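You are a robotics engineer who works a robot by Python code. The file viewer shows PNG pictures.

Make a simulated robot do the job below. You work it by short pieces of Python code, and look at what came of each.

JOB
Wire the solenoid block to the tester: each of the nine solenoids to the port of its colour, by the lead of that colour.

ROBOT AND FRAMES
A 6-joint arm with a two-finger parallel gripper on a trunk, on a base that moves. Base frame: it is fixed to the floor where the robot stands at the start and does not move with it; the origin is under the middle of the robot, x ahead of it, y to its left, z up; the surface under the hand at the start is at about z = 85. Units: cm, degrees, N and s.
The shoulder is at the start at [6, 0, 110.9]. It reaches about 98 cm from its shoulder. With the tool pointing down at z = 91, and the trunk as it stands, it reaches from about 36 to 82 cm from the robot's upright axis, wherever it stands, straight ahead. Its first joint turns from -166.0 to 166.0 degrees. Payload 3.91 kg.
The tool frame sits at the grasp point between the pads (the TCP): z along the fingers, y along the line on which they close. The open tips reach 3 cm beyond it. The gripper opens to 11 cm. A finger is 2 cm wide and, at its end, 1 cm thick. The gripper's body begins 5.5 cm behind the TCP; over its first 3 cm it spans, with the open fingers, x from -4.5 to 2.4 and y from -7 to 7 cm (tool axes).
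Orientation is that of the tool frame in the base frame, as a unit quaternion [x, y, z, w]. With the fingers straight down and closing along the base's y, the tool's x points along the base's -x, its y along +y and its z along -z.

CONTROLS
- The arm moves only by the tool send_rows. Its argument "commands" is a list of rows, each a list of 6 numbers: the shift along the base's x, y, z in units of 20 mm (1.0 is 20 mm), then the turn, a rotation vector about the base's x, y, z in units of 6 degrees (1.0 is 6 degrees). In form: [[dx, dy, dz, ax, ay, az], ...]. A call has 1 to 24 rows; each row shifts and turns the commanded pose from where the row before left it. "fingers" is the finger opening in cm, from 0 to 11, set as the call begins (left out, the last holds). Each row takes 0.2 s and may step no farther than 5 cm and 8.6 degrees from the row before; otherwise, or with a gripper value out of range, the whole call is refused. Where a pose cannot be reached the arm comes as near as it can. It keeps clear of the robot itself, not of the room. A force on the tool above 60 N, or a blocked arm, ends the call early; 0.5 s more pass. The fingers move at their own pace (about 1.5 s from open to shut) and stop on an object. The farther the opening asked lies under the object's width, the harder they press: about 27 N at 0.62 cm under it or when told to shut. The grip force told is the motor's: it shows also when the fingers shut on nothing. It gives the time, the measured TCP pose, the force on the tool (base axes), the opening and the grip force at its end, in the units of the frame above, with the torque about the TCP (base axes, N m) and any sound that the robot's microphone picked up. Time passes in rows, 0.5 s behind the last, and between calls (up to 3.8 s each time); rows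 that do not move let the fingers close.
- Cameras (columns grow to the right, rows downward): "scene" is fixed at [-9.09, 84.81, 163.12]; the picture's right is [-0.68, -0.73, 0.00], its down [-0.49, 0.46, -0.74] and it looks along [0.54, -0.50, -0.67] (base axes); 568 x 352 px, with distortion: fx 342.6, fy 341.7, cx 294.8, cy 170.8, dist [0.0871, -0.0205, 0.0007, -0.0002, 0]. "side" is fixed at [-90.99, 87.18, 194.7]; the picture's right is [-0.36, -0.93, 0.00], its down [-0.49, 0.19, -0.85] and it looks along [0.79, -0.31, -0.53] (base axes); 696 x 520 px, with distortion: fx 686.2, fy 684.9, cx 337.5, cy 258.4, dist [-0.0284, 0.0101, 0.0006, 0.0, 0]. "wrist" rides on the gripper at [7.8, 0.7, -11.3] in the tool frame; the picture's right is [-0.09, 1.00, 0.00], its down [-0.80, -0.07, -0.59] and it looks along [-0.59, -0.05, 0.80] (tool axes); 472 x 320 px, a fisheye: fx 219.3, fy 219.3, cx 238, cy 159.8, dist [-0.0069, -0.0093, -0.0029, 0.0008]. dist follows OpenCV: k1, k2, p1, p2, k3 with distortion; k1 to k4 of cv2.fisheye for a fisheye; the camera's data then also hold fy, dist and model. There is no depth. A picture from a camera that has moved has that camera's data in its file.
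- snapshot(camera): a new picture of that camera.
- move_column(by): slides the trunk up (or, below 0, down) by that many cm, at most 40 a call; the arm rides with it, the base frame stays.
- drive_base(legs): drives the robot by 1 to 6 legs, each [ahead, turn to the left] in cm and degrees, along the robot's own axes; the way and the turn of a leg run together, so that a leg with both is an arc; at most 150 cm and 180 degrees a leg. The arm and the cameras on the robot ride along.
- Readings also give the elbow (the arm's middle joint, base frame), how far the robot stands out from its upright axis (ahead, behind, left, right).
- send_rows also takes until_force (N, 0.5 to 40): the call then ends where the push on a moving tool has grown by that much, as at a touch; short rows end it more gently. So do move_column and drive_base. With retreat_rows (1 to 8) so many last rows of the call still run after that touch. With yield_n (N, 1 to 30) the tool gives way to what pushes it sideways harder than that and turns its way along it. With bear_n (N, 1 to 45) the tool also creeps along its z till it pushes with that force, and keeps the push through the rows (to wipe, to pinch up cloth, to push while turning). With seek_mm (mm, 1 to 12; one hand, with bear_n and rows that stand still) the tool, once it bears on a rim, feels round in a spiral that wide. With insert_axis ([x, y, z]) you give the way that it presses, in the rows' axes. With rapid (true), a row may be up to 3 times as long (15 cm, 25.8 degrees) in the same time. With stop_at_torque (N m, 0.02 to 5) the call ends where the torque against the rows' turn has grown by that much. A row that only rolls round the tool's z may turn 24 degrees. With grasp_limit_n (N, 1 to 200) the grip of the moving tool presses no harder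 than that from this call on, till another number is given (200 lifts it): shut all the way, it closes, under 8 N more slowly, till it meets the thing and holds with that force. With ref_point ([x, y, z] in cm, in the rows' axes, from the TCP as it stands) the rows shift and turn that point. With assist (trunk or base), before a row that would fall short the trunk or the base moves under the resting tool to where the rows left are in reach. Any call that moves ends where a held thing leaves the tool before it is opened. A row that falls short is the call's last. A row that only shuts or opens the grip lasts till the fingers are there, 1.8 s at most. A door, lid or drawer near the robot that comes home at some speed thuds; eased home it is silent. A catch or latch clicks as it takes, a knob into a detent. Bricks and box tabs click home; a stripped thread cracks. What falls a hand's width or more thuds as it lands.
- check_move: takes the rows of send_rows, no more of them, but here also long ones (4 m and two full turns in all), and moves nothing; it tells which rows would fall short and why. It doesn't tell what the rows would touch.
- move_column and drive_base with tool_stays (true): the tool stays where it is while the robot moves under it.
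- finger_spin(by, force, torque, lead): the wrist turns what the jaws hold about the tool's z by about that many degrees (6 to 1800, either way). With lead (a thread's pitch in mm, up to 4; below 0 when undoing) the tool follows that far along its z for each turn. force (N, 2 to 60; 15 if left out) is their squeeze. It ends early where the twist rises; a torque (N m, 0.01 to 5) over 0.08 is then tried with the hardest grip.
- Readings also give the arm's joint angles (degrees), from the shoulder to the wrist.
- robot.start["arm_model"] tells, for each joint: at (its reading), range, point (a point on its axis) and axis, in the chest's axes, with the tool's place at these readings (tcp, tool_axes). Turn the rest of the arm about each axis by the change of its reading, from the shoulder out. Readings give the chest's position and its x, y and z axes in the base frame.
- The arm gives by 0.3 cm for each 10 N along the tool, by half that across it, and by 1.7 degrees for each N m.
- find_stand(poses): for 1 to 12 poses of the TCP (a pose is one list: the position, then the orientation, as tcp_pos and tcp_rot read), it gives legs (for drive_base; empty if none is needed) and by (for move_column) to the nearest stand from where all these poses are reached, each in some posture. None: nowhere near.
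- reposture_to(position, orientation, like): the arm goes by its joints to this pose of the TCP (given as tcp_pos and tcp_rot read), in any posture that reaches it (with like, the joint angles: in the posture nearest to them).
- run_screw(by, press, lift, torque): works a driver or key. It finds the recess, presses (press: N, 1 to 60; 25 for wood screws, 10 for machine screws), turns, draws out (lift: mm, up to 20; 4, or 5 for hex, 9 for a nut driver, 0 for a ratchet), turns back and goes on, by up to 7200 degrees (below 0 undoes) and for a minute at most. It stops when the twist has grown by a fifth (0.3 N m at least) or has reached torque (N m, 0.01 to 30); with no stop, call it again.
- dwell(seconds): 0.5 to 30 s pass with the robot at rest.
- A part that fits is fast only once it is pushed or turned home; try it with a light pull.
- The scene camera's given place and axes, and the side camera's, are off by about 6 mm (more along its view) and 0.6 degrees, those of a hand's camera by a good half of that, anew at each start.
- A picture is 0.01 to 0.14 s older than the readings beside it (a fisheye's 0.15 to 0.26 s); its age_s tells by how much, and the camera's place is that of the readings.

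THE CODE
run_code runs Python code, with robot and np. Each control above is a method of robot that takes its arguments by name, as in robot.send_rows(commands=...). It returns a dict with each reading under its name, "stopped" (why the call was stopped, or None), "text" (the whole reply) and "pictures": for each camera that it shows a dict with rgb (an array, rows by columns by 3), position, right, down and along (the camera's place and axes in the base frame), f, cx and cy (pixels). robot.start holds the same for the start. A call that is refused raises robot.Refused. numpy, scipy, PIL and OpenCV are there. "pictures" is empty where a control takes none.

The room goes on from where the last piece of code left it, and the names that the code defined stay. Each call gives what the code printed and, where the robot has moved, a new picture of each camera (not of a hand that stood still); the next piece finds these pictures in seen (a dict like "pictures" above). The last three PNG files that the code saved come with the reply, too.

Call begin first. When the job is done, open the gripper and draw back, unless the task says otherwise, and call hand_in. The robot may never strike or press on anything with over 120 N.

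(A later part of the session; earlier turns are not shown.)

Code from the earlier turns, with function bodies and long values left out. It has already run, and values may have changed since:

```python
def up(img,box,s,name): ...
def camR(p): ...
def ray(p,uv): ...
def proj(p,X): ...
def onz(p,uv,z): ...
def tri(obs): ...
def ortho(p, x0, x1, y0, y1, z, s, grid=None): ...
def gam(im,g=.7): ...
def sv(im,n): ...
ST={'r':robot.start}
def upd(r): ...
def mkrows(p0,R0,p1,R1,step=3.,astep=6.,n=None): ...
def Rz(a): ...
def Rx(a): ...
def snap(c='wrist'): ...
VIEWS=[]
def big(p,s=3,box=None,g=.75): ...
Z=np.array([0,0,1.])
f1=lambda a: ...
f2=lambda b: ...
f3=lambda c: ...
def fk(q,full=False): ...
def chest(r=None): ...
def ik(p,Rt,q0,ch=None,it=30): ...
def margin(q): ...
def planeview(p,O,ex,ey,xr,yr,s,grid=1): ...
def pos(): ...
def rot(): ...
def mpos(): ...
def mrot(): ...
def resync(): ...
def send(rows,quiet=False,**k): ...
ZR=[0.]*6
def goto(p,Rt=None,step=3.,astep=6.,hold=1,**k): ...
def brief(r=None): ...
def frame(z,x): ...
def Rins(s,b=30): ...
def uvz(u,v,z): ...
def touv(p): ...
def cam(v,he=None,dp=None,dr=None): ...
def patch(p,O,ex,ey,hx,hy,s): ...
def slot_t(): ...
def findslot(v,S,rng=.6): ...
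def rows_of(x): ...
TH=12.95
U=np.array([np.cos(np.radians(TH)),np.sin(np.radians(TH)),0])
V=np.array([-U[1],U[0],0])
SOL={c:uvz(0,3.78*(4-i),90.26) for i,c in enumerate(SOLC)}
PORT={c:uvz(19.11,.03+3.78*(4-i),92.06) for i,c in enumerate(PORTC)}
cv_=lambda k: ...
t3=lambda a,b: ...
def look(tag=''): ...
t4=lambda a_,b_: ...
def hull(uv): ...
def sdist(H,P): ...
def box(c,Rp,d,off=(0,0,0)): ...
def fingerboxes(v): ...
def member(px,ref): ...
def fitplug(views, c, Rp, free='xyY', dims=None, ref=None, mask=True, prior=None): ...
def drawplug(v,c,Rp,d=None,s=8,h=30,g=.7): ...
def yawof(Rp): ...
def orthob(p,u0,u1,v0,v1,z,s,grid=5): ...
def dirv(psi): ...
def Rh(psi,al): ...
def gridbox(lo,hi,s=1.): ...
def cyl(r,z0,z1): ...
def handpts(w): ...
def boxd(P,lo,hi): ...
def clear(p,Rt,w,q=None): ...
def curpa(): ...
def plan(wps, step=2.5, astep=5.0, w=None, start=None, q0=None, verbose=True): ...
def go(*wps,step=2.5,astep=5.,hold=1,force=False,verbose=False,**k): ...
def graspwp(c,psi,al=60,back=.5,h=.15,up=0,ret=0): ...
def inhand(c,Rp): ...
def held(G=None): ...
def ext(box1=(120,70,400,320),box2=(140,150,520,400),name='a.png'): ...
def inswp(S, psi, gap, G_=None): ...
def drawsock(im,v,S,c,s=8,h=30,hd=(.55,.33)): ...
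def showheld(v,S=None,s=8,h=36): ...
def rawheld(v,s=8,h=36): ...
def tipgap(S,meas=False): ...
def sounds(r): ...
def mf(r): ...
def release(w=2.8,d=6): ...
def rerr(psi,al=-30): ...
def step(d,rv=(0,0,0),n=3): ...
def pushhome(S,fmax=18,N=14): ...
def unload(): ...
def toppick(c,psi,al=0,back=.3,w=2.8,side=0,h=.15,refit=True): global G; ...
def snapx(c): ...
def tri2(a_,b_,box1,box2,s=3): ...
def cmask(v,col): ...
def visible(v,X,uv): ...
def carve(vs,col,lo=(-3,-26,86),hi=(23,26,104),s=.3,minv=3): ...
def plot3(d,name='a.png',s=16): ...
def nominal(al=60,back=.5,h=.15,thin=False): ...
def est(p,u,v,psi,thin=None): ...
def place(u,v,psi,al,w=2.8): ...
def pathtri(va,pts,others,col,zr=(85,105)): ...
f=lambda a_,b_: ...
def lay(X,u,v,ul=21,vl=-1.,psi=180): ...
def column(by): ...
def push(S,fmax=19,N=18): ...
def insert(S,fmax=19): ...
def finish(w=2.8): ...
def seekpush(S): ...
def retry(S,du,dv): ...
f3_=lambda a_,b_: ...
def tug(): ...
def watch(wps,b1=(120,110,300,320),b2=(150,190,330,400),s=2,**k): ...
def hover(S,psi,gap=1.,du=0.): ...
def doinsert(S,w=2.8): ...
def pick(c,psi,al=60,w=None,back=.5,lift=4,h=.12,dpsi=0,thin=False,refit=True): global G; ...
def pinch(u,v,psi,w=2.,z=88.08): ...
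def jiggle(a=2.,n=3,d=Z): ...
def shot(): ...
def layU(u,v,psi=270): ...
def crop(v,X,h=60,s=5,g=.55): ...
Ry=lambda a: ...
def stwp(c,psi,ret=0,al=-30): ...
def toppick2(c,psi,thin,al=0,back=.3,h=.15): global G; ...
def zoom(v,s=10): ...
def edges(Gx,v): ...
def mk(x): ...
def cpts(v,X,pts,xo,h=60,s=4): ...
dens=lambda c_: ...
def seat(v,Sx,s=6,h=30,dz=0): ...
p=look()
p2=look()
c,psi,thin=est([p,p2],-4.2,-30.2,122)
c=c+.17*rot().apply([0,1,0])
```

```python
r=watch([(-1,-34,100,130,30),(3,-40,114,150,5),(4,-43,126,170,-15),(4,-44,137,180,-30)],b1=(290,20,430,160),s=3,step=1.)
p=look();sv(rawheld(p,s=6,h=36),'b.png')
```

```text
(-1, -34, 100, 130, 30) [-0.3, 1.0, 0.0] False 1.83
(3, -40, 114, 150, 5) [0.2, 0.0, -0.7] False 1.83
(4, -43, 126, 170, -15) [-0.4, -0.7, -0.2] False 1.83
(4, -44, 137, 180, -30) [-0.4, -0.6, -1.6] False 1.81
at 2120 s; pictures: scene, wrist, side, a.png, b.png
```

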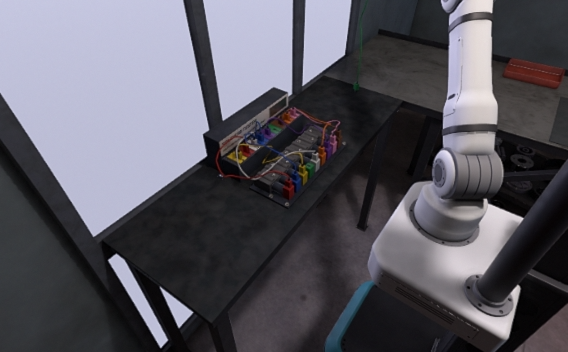

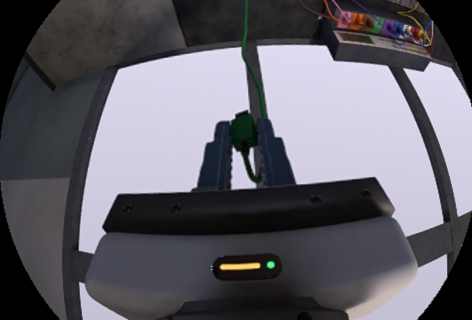

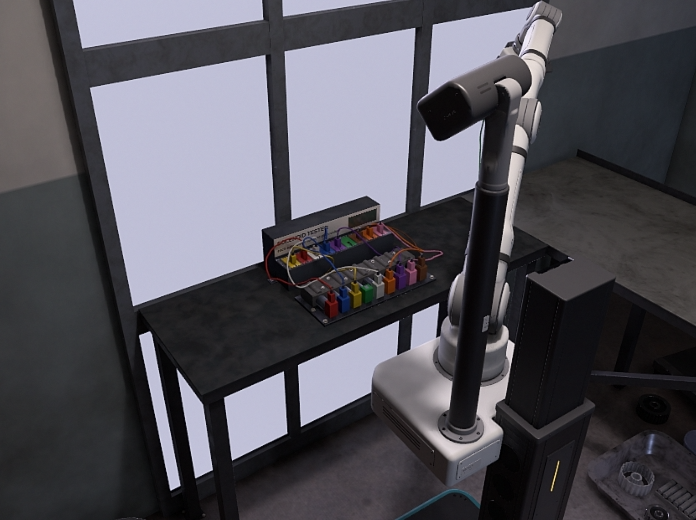

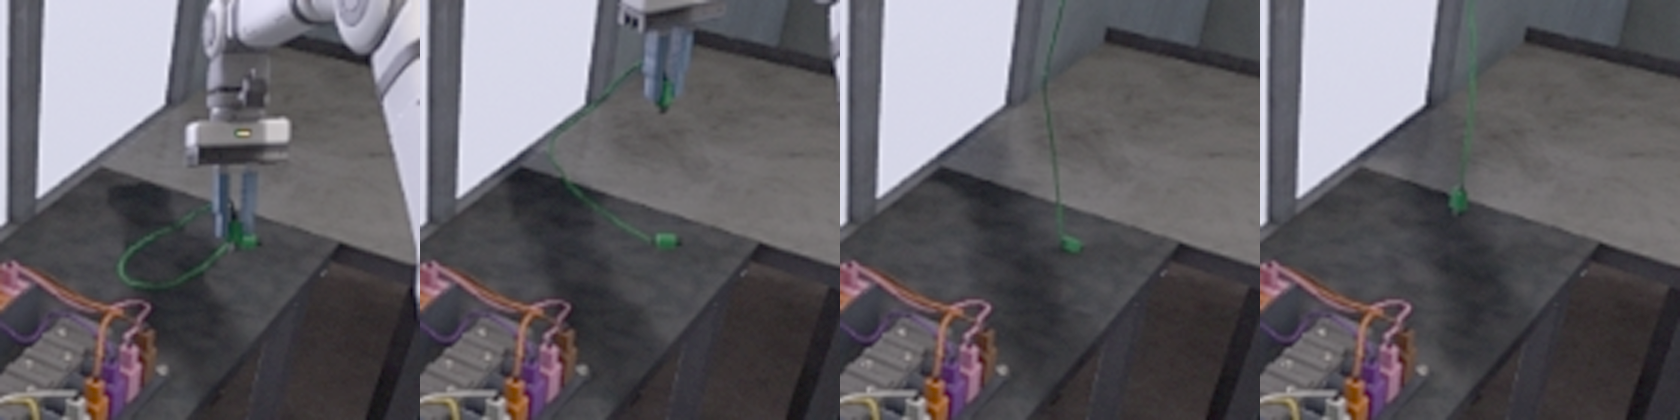

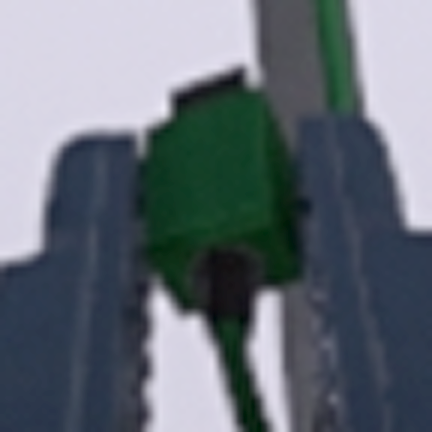

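```python
go((0,-38,149,180,-30),(-5,-20,149,180,-30),(-5,10,149,180,-30),(-4,31,149,180,-30),(-4,31,138,180,-30),step=1.2,verbose=True)
r=upd(robot.dwell(seconds=3));print(r['width'])
B3=(180,130,340,300);B4=(200,200,400,400)
ext(B3,B4)
```

```text
PLAN BAD n 81 margin 7 err 0.24 jump 9 minJ6 70 q [-44.  -5.   0.  94. -21.  70.  46.] {}
Traceback (most recent call last):
  File "code178", line 1, in <module>
    go((0,-38,149,180,-30),(-5,-20,149,180,-30),(-5,10,149,180,-30),(-4,31,149,180,-30),(-4,31,138,180,-30),step=1.2,verbose=True)
    ~~^^^^^^^^^^^^^^^^^^^^^^^^^^^^^^^^^^^^^^^^^^^^^^^^^^^^^^^^^^^^^^^^^^^^^^^^^^^^^^^^^^^^^^^^^^^^^^^^^^^^^^^^^^^^^^^^^^^^^^^^^^^^
  File "code19", line 46, in go
    if not(ok or force): raise RuntimeError('bad plan')
                         ^^^^^^^^^^^^^^^^^^^^^^^^^^^^^^
RuntimeError: bad plan
at 2120 s; pictures: none, as the robot has not moved
```

```python
for u_,z_,al in((-3,149,-25),(-2,149,-20),(-6,149,-30),(-7,150,-30)):
    W=[(2,-40,z_-3,180,al),(u_,-25,z_,180,al),(u_,20,z_,180,al),(-4,31,z_,180,-30),(-4,31,138,180,-30)]
    ps,ok,q=plan(W,1.3)
    if ok:break
if ok:
    go(*W,step=1.3)
    r=upd(robot.dwell(seconds=3));print(r['width'])
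    B3=(180,130,340,300);B4=(200,200,400,400)
    ext(B3,B4)
```

```text
PLAN BAD n 74 margin -5 err 1.80 jump 21 minJ6 70 q [-44.  -5.   0.  94. -21.  70.  46.] {}
PLAN BAD n 74 margin -4 err 2.62 jump 15 minJ6 70 q [-44.  -5.   0.  94. -21.  70.  46.] {}
PLAN BAD n 75 margin -73 err 0.10 jump 14 minJ6 89 q [-44.  73.   0. -71. -40. 148.   3.] {}
PLAN BAD n 77 margin -2 err 0.96 jump 19 minJ6 70 q [-44.  -5.   0.  94. -21.  70.  46.] {}
at 2120 s; pictures: none, as the robot has not moved
```

```python
W=[(-4,-34,139,180,-30),(-5,-28,149,180,-30),(-5,20,149,180,-30),(-4,31,149,180,-30),(-4,31,138,180,-30)]
go(*W,step=1.3,verbose=True)
r=upd(robot.dwell(seconds=3));print(r['width'])
B3=(180,130,340,300);B4=(200,200,400,400)
ext(B3,B4)
```

```text
plan ok n 75 margin 23 err 0.00 jump 6 minJ6 70 q [-44.  -5.   0.  94. -21.  70.  46.] {}
1.81
at 2141 s; pictures: scene, wrist, side, a.png
```

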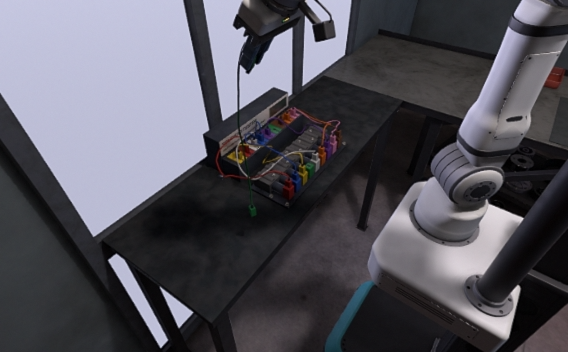

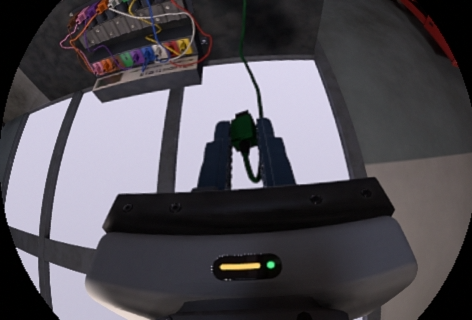

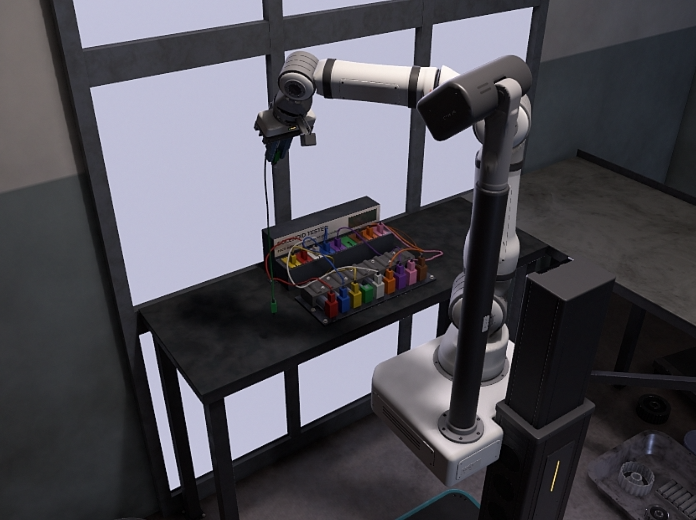

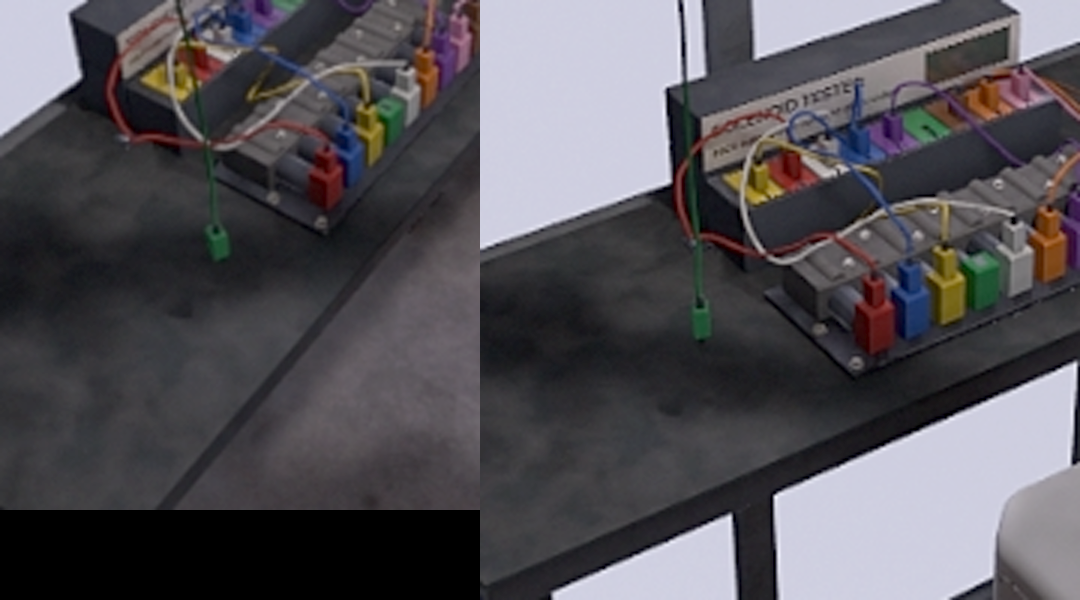

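```python
X=tri2((218,243),(701,320),B3,B4)
lay(X,-3.5,30,ul=21,vl=3)
print(touv(pos()))
r=watch([(20,36,106,185,-10),(17,40,98,190,10),(8,42,94,195,30)],b1=(130,130,310,300),s=3,step=1.)
```

```text
[-1.56 32.92 96.4 ] [array([-0.1,  0.1]), array([ 0.1, -0.1])]
offset [  2.44   1.93 -41.6 ] touch at -5.937432531665156 28.067839466536793 128.800811916064
[ 15.07  31.05 113.33]
(20, 36, 106, 185, -10) [-0.6, -0.4, 0.0] False 1.8
(17, 40, 98, 190, 10) [0.0, -0.3, -0.6] False 1.8
(8, 42, 94, 195, 30) [-0.3, -0.7, -0.5] False 1.8
at 2167 s; pictures: scene, wrist, side, a.png
```

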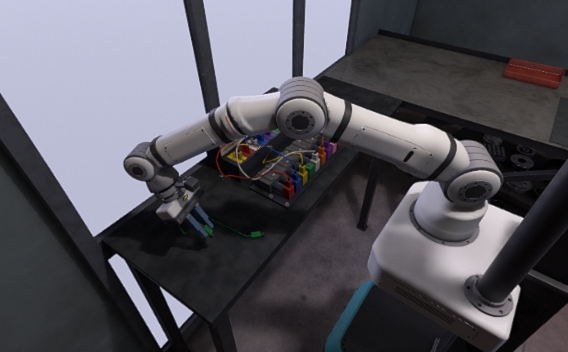

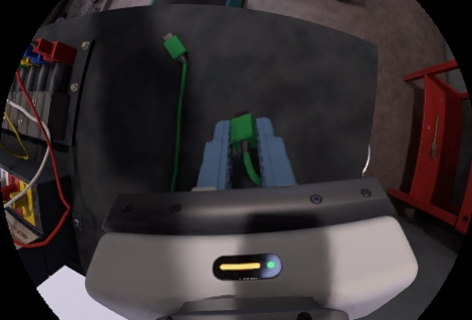

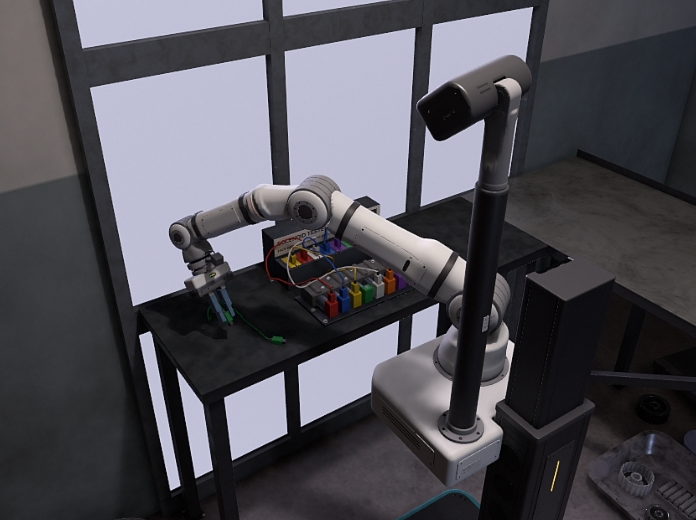

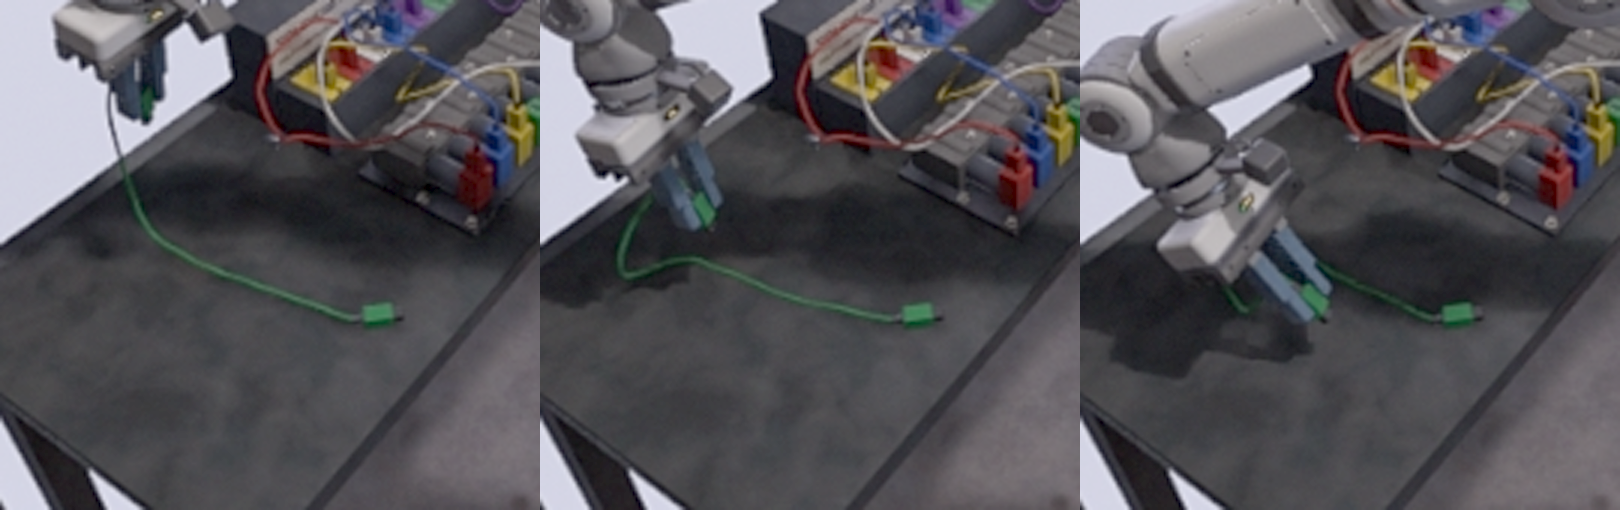

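```python
go((1,40,91,200,48),step=1.,verbose=True)
r=go((1,40,87.9,200,48),step=.25,until_force=2);print(touv(pos()))
send([ZR]*3,fingers=3.2);goto(pos()+7*Z,step=1.2)
go((5,36,100,190,0),fingers=9,step=2,hold=2)
p=look()
sv(orthob(p,-9,26,20,56,85.8,20),'a.png')
```

```text
plan ok n 8 margin 16 err 0.00 jump 1 minJ6 90 q [-36.  64.   0.  64.  11.  99.  12.] {}
STOP: stopped in row 14: the force on the tool changed by as much as was asked; the commanded pose now lies on the row's line, as far along as the tool got
[ 1.09 39.93 88.23]
at 2178 s; pictures: scene, wrist, side, a.png
```

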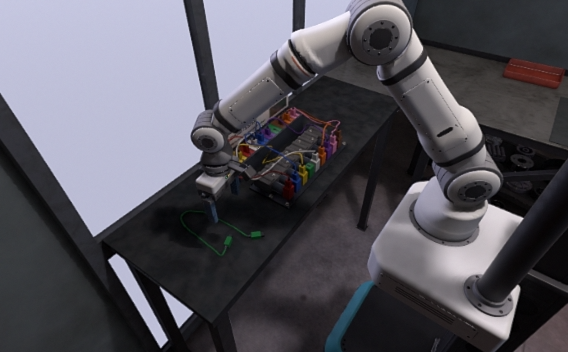

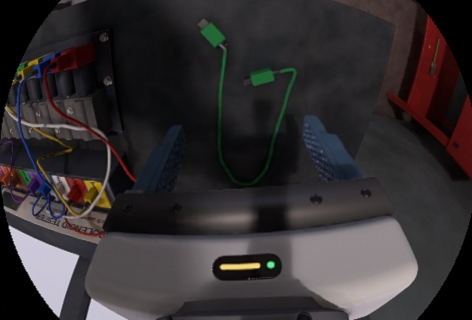

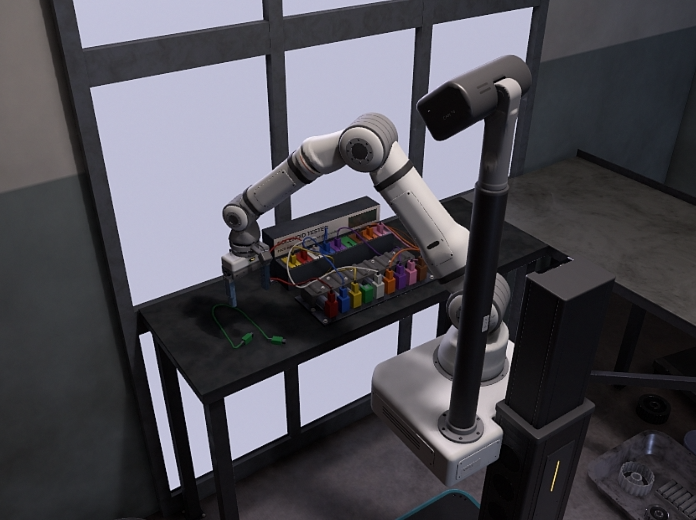

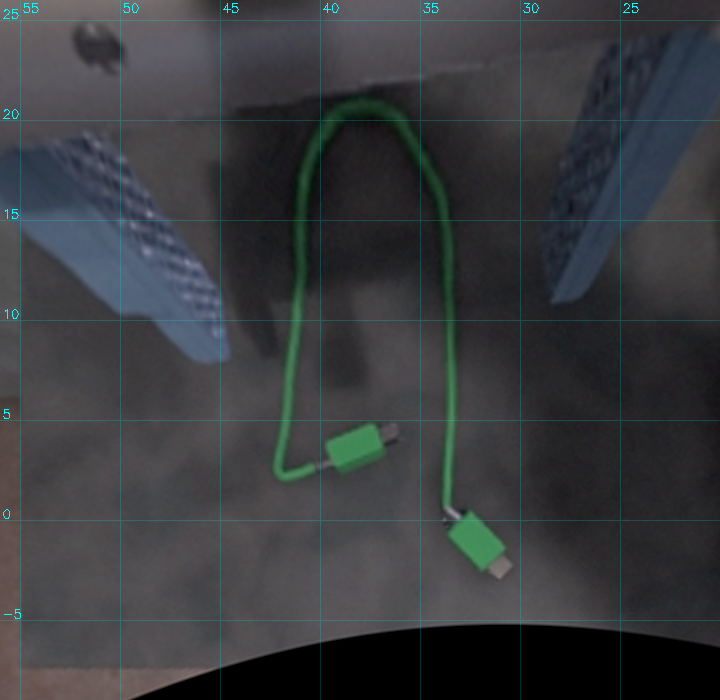

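```python
cA=uvz(3.6,38.2,85.8)
go(graspwp(cA,289,20,up=4),fingers=5,hold=2,step=2);p2=look()
go(graspwp(cA,289,55,up=4),fingers=5,hold=2,step=2);p3=look()
best=None
for roll in(0,30,60,90,-30,-60):
    c_,R_,d_,e_=fitplug([p,p2,p3],cA,Rz(TH+289)*Rx(roll),'xyzabc',prior=[1,1,.4,.5,.3,.3])
    ax=R_.apply([1,0,0]);wy=R_.apply([0,1,0])
    print(roll,touv(c_),'yaw %.0f pitch %.0f roll %.0f'%(np.degrees(np.arctan2(ax@V,ax@U))%360,np.degrees(np.arcsin(ax[2])),np.degrees(np.arcsin(wy[2]))),round(e_,3))
    if best is None or e_<best[0]:best=(e_,c_,R_)
sv(np.vstack([np.hstack([drawplug(v_,best[1],best[2],s=6,h=30) for v_ in(p,p2,p3)]),np.hstack([crop(v_,best[1],30,6,.7)[0] for v_ in(p,p2,p3)])]),'a.png')
```

```text
0 [ 3.51 38.17 85.75] yaw 292 pitch -3 roll 3 0.21
30 [ 3.51 38.17 85.75] yaw 292 pitch -3 roll 3 0.21
60 [ 3.5  38.22 85.8 ] yaw 294 pitch -4 roll 82 0.148
90 [ 3.5  38.21 85.79] yaw 294 pitch -4 roll 82 0.148
-30 [ 3.51 38.17 85.75] yaw 292 pitch -3 roll 3 0.21
-60 [ 3.5  38.22 85.8 ] yaw 294 pitch -4 roll -82 0.148
at 2184 s; pictures: scene, wrist, side, a.png
```

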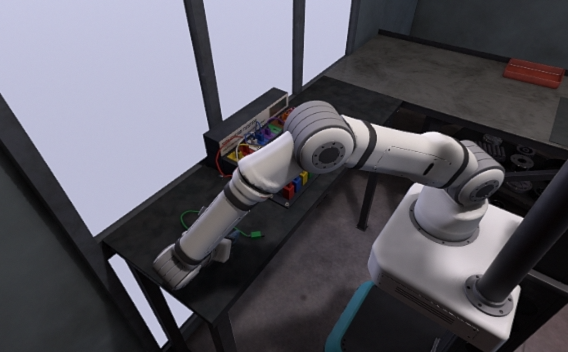

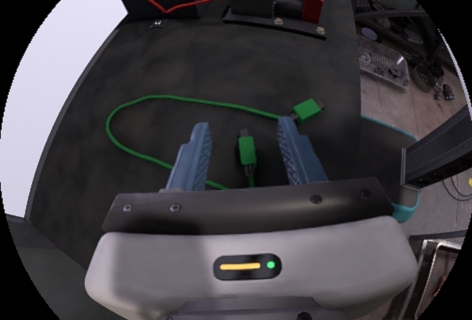

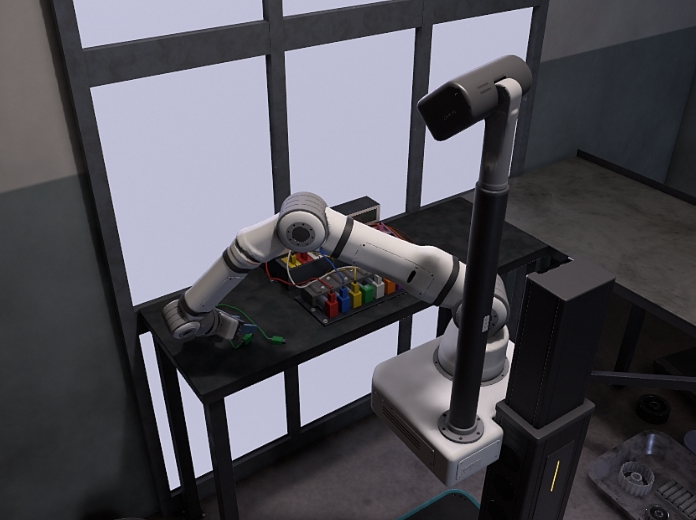

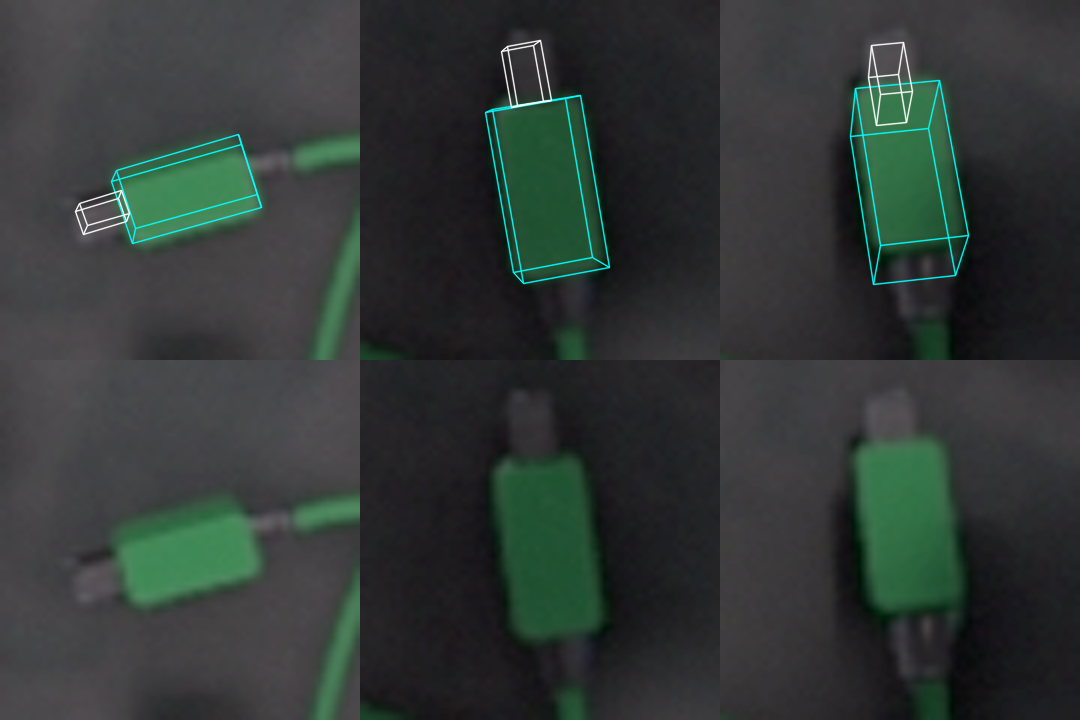

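```python
c=uvz(3.52,38.2,85.81)
pick(c,293,60,thin=True)
```

```text
refit [ 0.05 -0.07  0.  ] 0.214
held w 1.17 27.2
at 2190 s; pictures: scene, wrist, side, c.png
```

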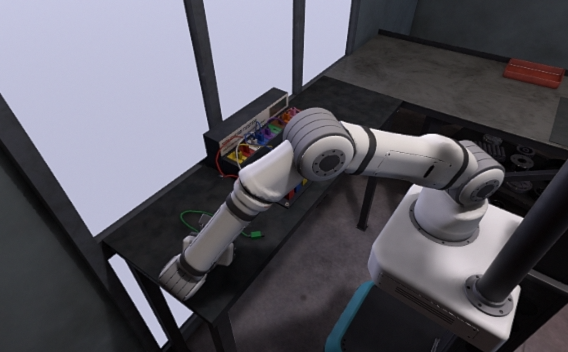

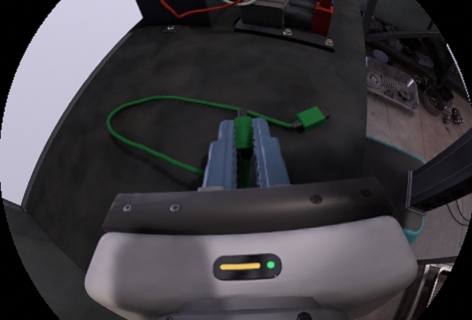

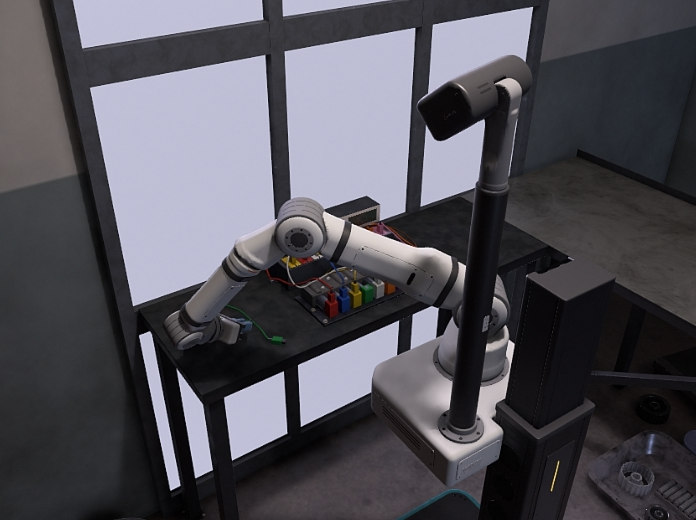

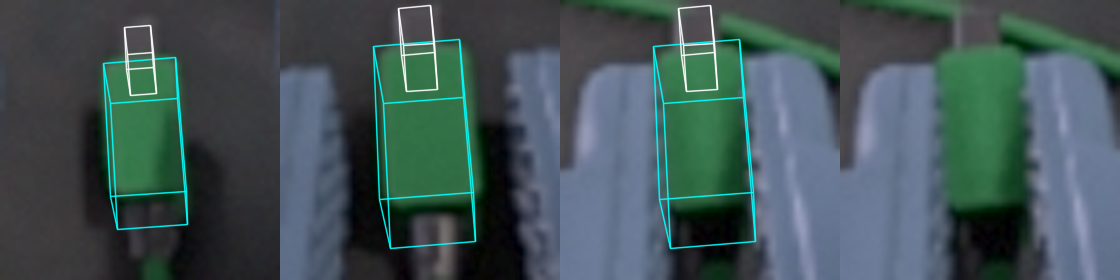

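```python
S=SOL['green']
r=watch([(8,39,103,265,25),(11,34,114,220,0),(7,20,113,190,-10),(3,7,108,180,-10)],b1=(160,110,340,280),s=2,step=1.2)
if not r['stopped']:
    column(-28)
    plan([(1,4,105,180,-30),inswp(S,180,8),inswp(S,180,1),inswp(S,180,-1)])
```

```text
(8, 39, 103, 265, 25) [0.0, 0.7, 0.0] False 1.17
(11, 34, 114, 220, 0) [0.6, -0.7, -0.5] False 1.17
(7, 20, 113, 190, -10) [0.5, -0.5, -0.7] False 1.17
(3, 7, 108, 180, -10) [0.1, 0.0, 0.3] False 1.17
col [0.52, 16.92, 83.13] None [-0.12  0.14  0.14]
plan ok n 10 margin 20 err 0.00 jump 7 minJ6 36 q [  3. -14.   0. 127.   3.  36.  -6.] {'fing-block': 0.4}
at 2219 s; pictures: scene, wrist, side, a.png
```

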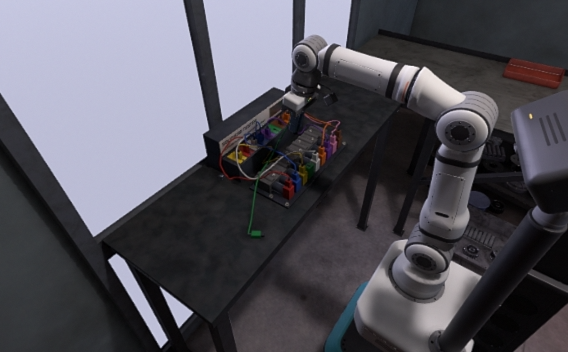

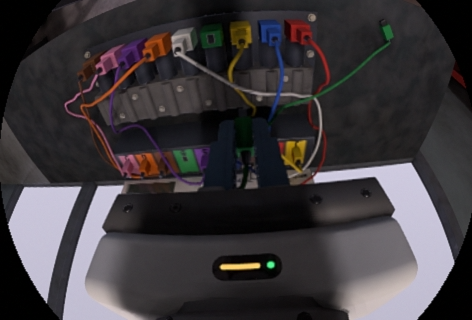

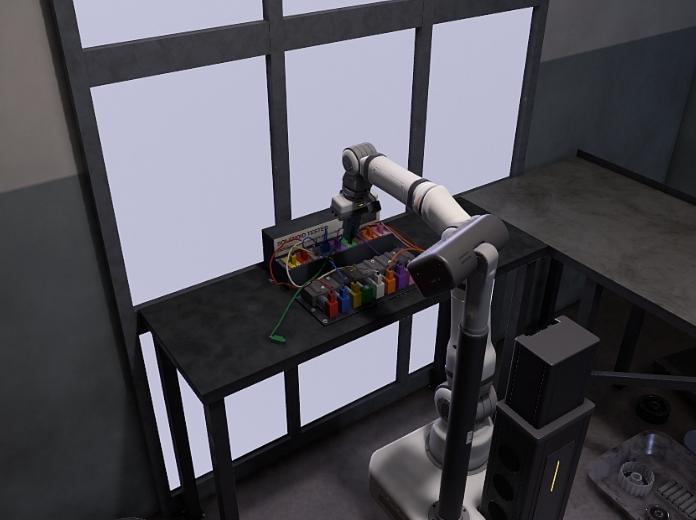

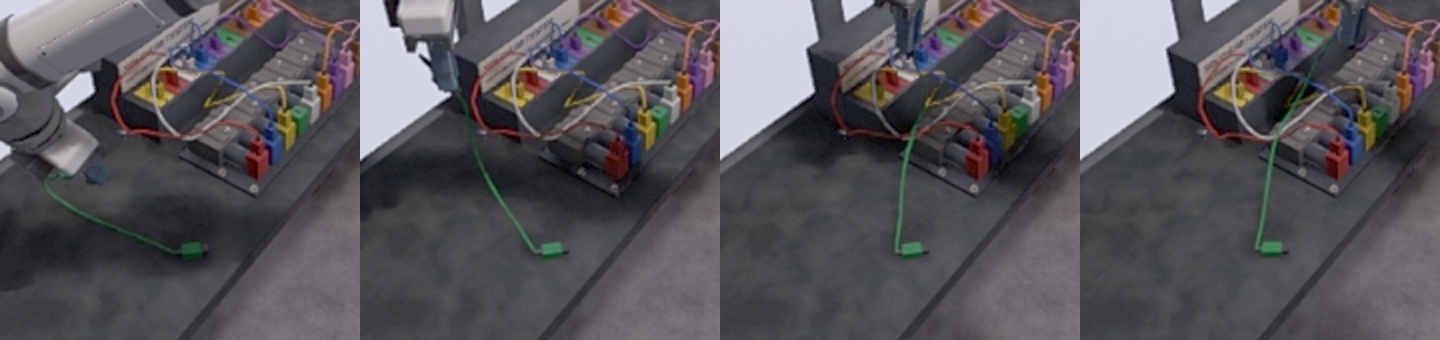

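```python
r=go((-.5,4,105,180,-30),step=1.,astep=4,until_force=3);print(r['stopped'])
ph=hover(S,180,du=-.3);print(ST['r']['wrist_force'])
```

```text
None
plan ok n 2 margin 32 err 0.01 jump 2 minJ6 52 q [  3. -16.   0. 115.   3.  52.  -5.] {}
[0.1, 0.2, -0.2]
at 2226 s; pictures: scene, wrist, side, b.png
```

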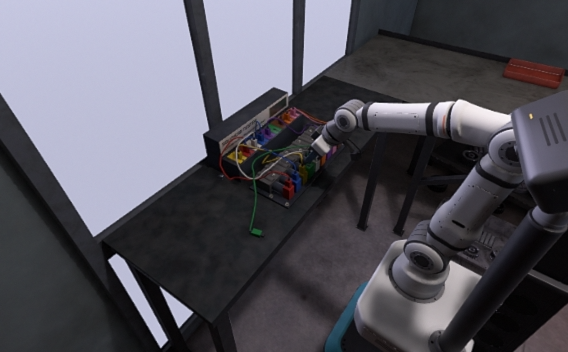

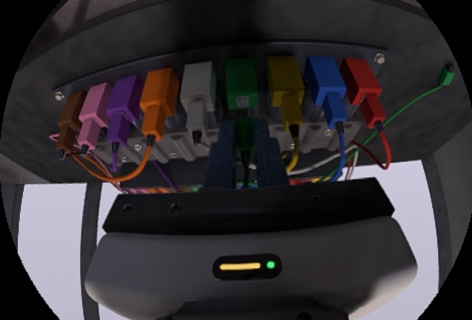

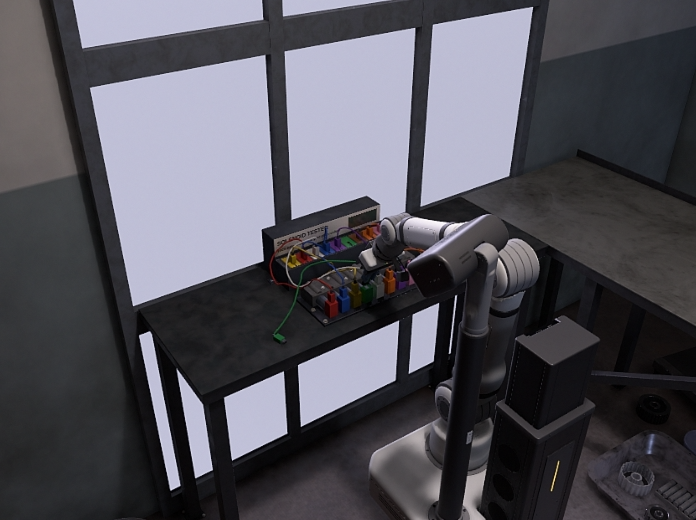

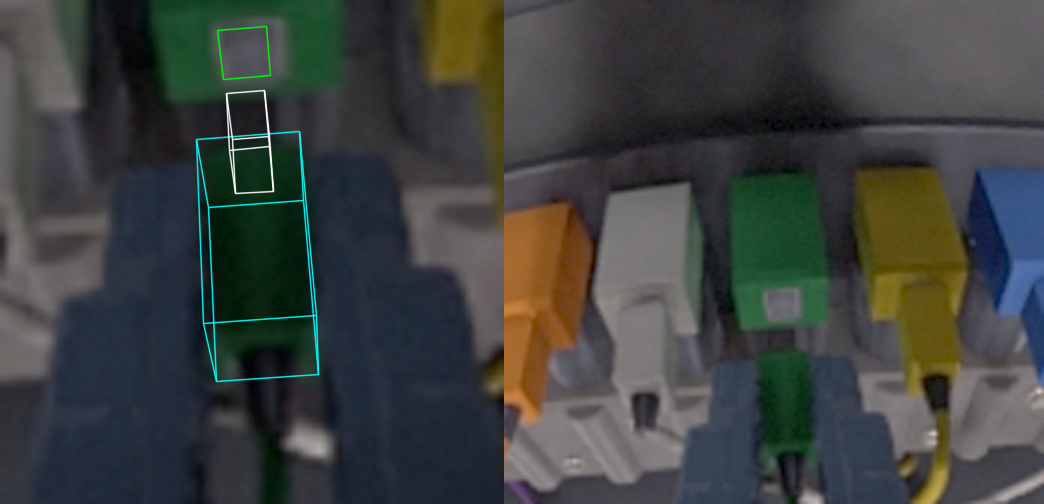

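```python
goto(pos()+.05*V)
i1=doinsert(S,w=2.4)
sv(i1,'a.png')
```

```text
touch [ 0.08 -0.06 -0.22] [-0.7, -0.1, 0.4] []
-0.22:-0,-0,2 -0.33:0,0,4 -0.44:-0,0,5 -0.56:0,-0,6 -0.58:-2,-1,7 -0.60:1,0,9 -0.66:1,-0,10 -0.73:-2,-2,12 -0.90:-0,0,11 -1.09:-0,-0,10 [ 0.01 -0.11 -1.09] ['heard: snap']
tug [0.3, -2.8] rise 0.00 []
at 2248 s; pictures: scene, wrist, side, a.png
```

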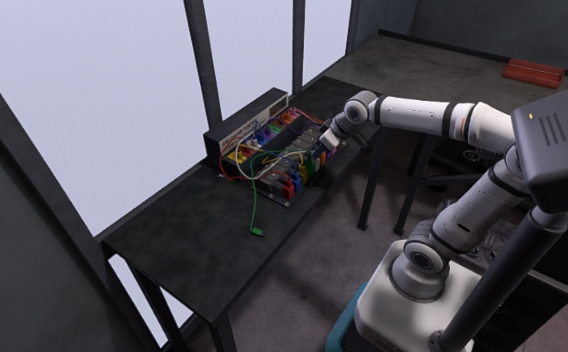

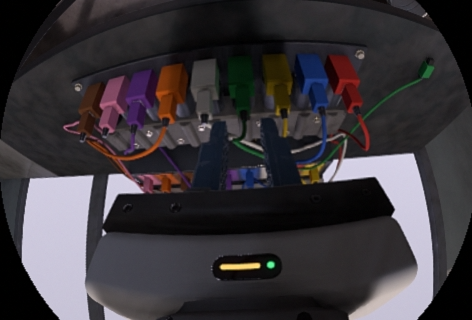

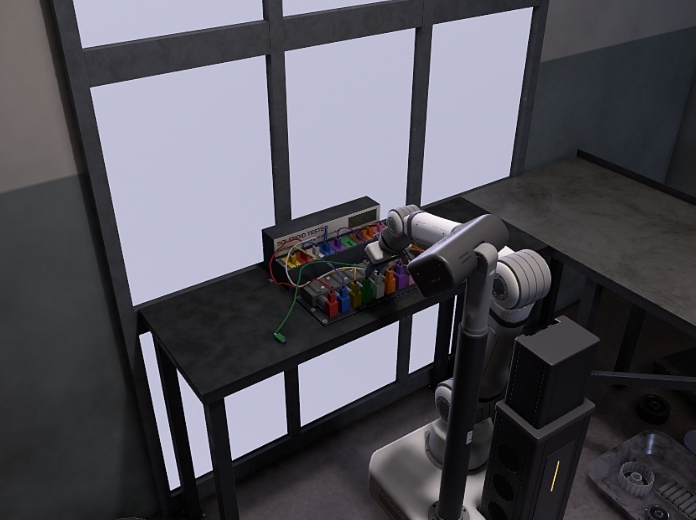

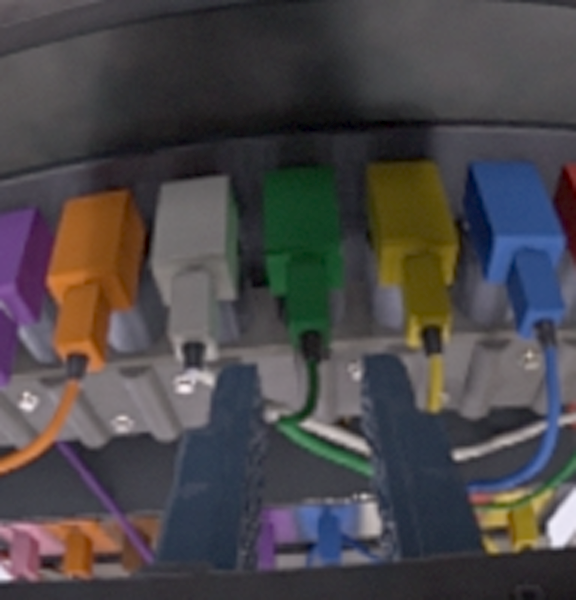

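```python
pS=VIEWS[-1]
r=go((-3,4,108,180,-25),step=1,until_force=3);print(r['stopped'])
go((5,12,113,180,0),step=1.5,verbose=True)
column(28);print(ST['r']['chest position'])
go((4,28,112,180,0),(3,32,101,190,0),step=2.5,verbose=True,hold=2,fingers=9)
p=look()
sv(orthob(p,-9,22,8,48,85.8,20),'a.png')
```

```text
None
plan ok n 9 margin 12 err 0.00 jump 5 minJ6 69 q [ -9.  11.   0.  66.   0. 103.   8.] {}
col [0.57, 17.06, 110.92] None [ 0.17  0.12 -0.05]
[0.57, 17.06, 110.91]
plan ok n 12 margin 41 err 0.00 jump 3 minJ6 46 q [-32.  28.   0. 106.  -0.  46.  20.] {}
at 2263 s; pictures: scene, wrist, side, a.png
```

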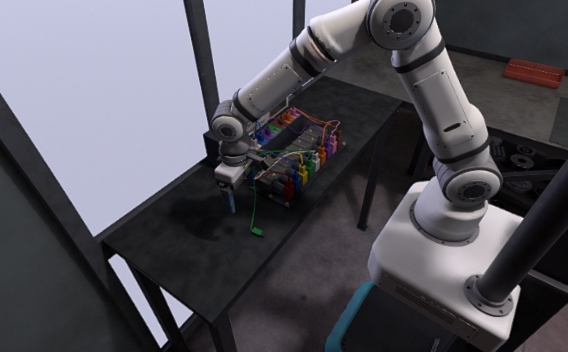

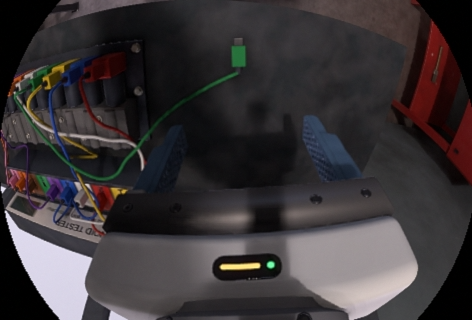

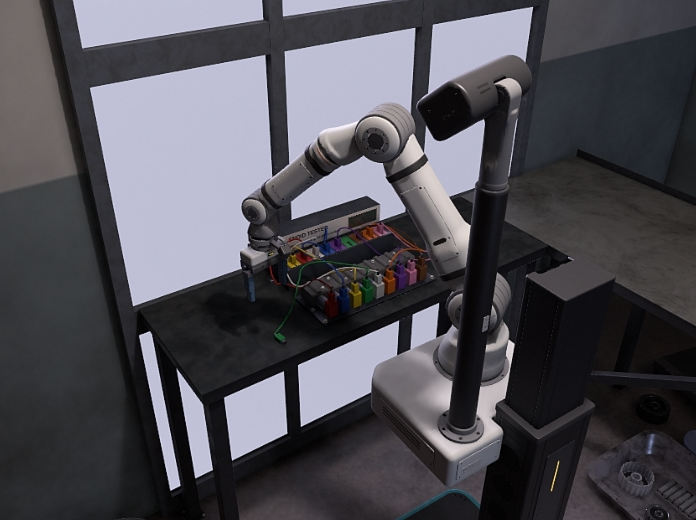

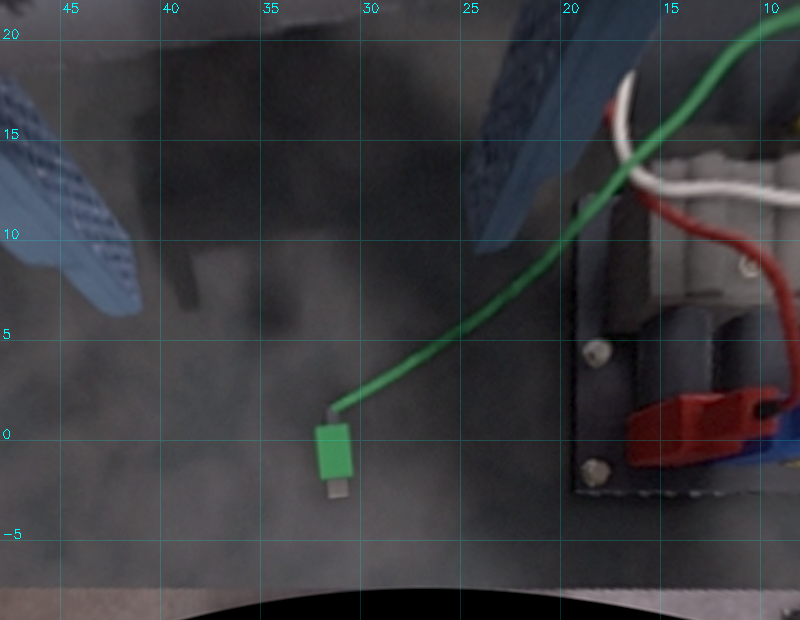

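```python
c,psi,thin=est(p,-.6,31.3,186)
ps,ok,q=plan([graspwp(c,psi,60,up=6),graspwp(c,psi,60,up=0)])
if ok and not thin:
    go((0,32,98,psi,25),step=2)
    pick(c,psi,60)
```

```text
plug flat [-0.66 31.29 85.62] 186.7 0.106
plug thin [-0.7  31.28 85.81] 185.9 0.228
plan ok n 16 margin 10 err 0.00 jump 5 minJ6 51 q [-26.  68.   0.  68.  16. 102.  12.] {'bump-bench': 1.5, 'fing-bench': 0.2}
refit [0.03 0.06 0.  ] 0.191
held w 1.5 27.5
at 2271 s; pictures: scene, wrist, side, c.png
```

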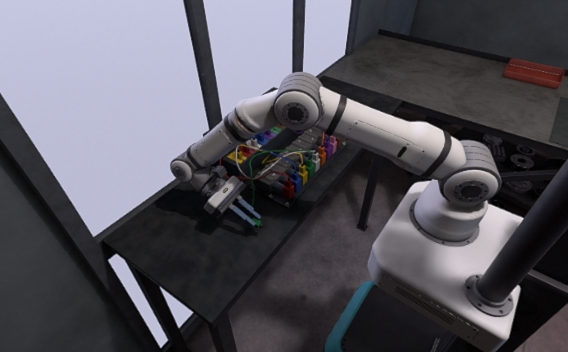

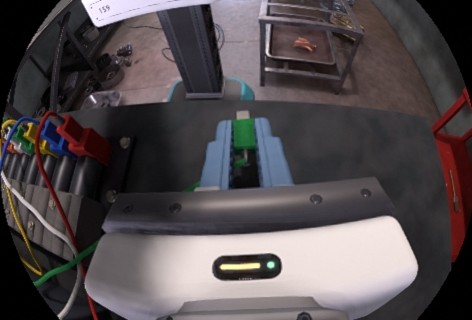

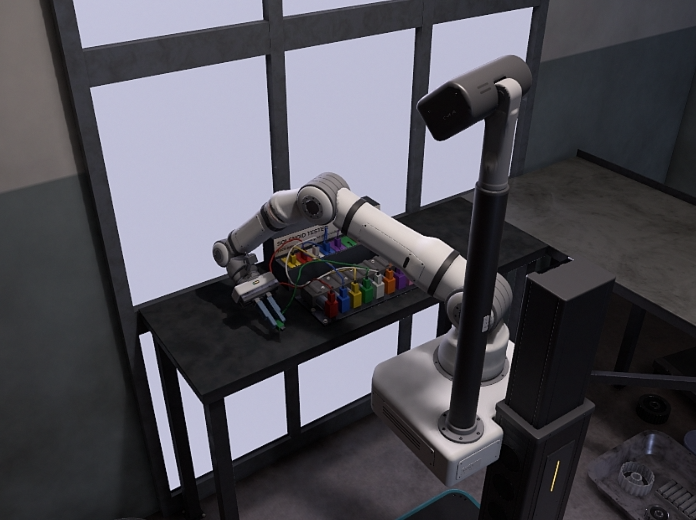

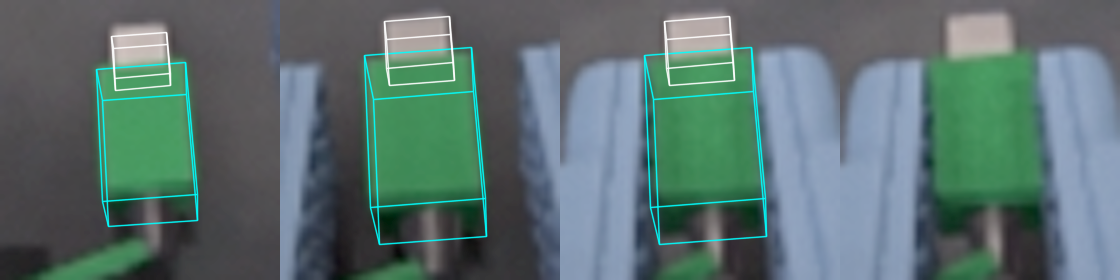

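```python
S=PORT['green']
r=watch([(2,31,102,195,30),(8,24,114,220,-5),(14,10,119,250,-25),(18,-4,116,270,-30),(19.5,-6,108,270,-30)],b1=(190,60,370,240),step=1.2)
ph=look();sv(np.hstack([big(ph,2,(80,0,400,240),.6),big(snap('side'),4,(270,180,420,300),.6)]),'b.png')
```

```text
(2, 31, 102, 195, 30) [0.3, 0.6, 0.8] False 1.5
(8, 24, 114, 220, -5) [-0.1, 0.5, -0.1] False 1.5
(14, 10, 119, 250, -25) [0.0, 0.2, -0.2] False 1.5
(18, -4, 116, 270, -30) [-0.1, -0.2, 0.3] False 1.5
(19.5, -6, 108, 270, -30) [-0.2, -0.6, -0.2] False 1.5
at 2300 s; pictures: scene, wrist, side, a.png, b.png
```

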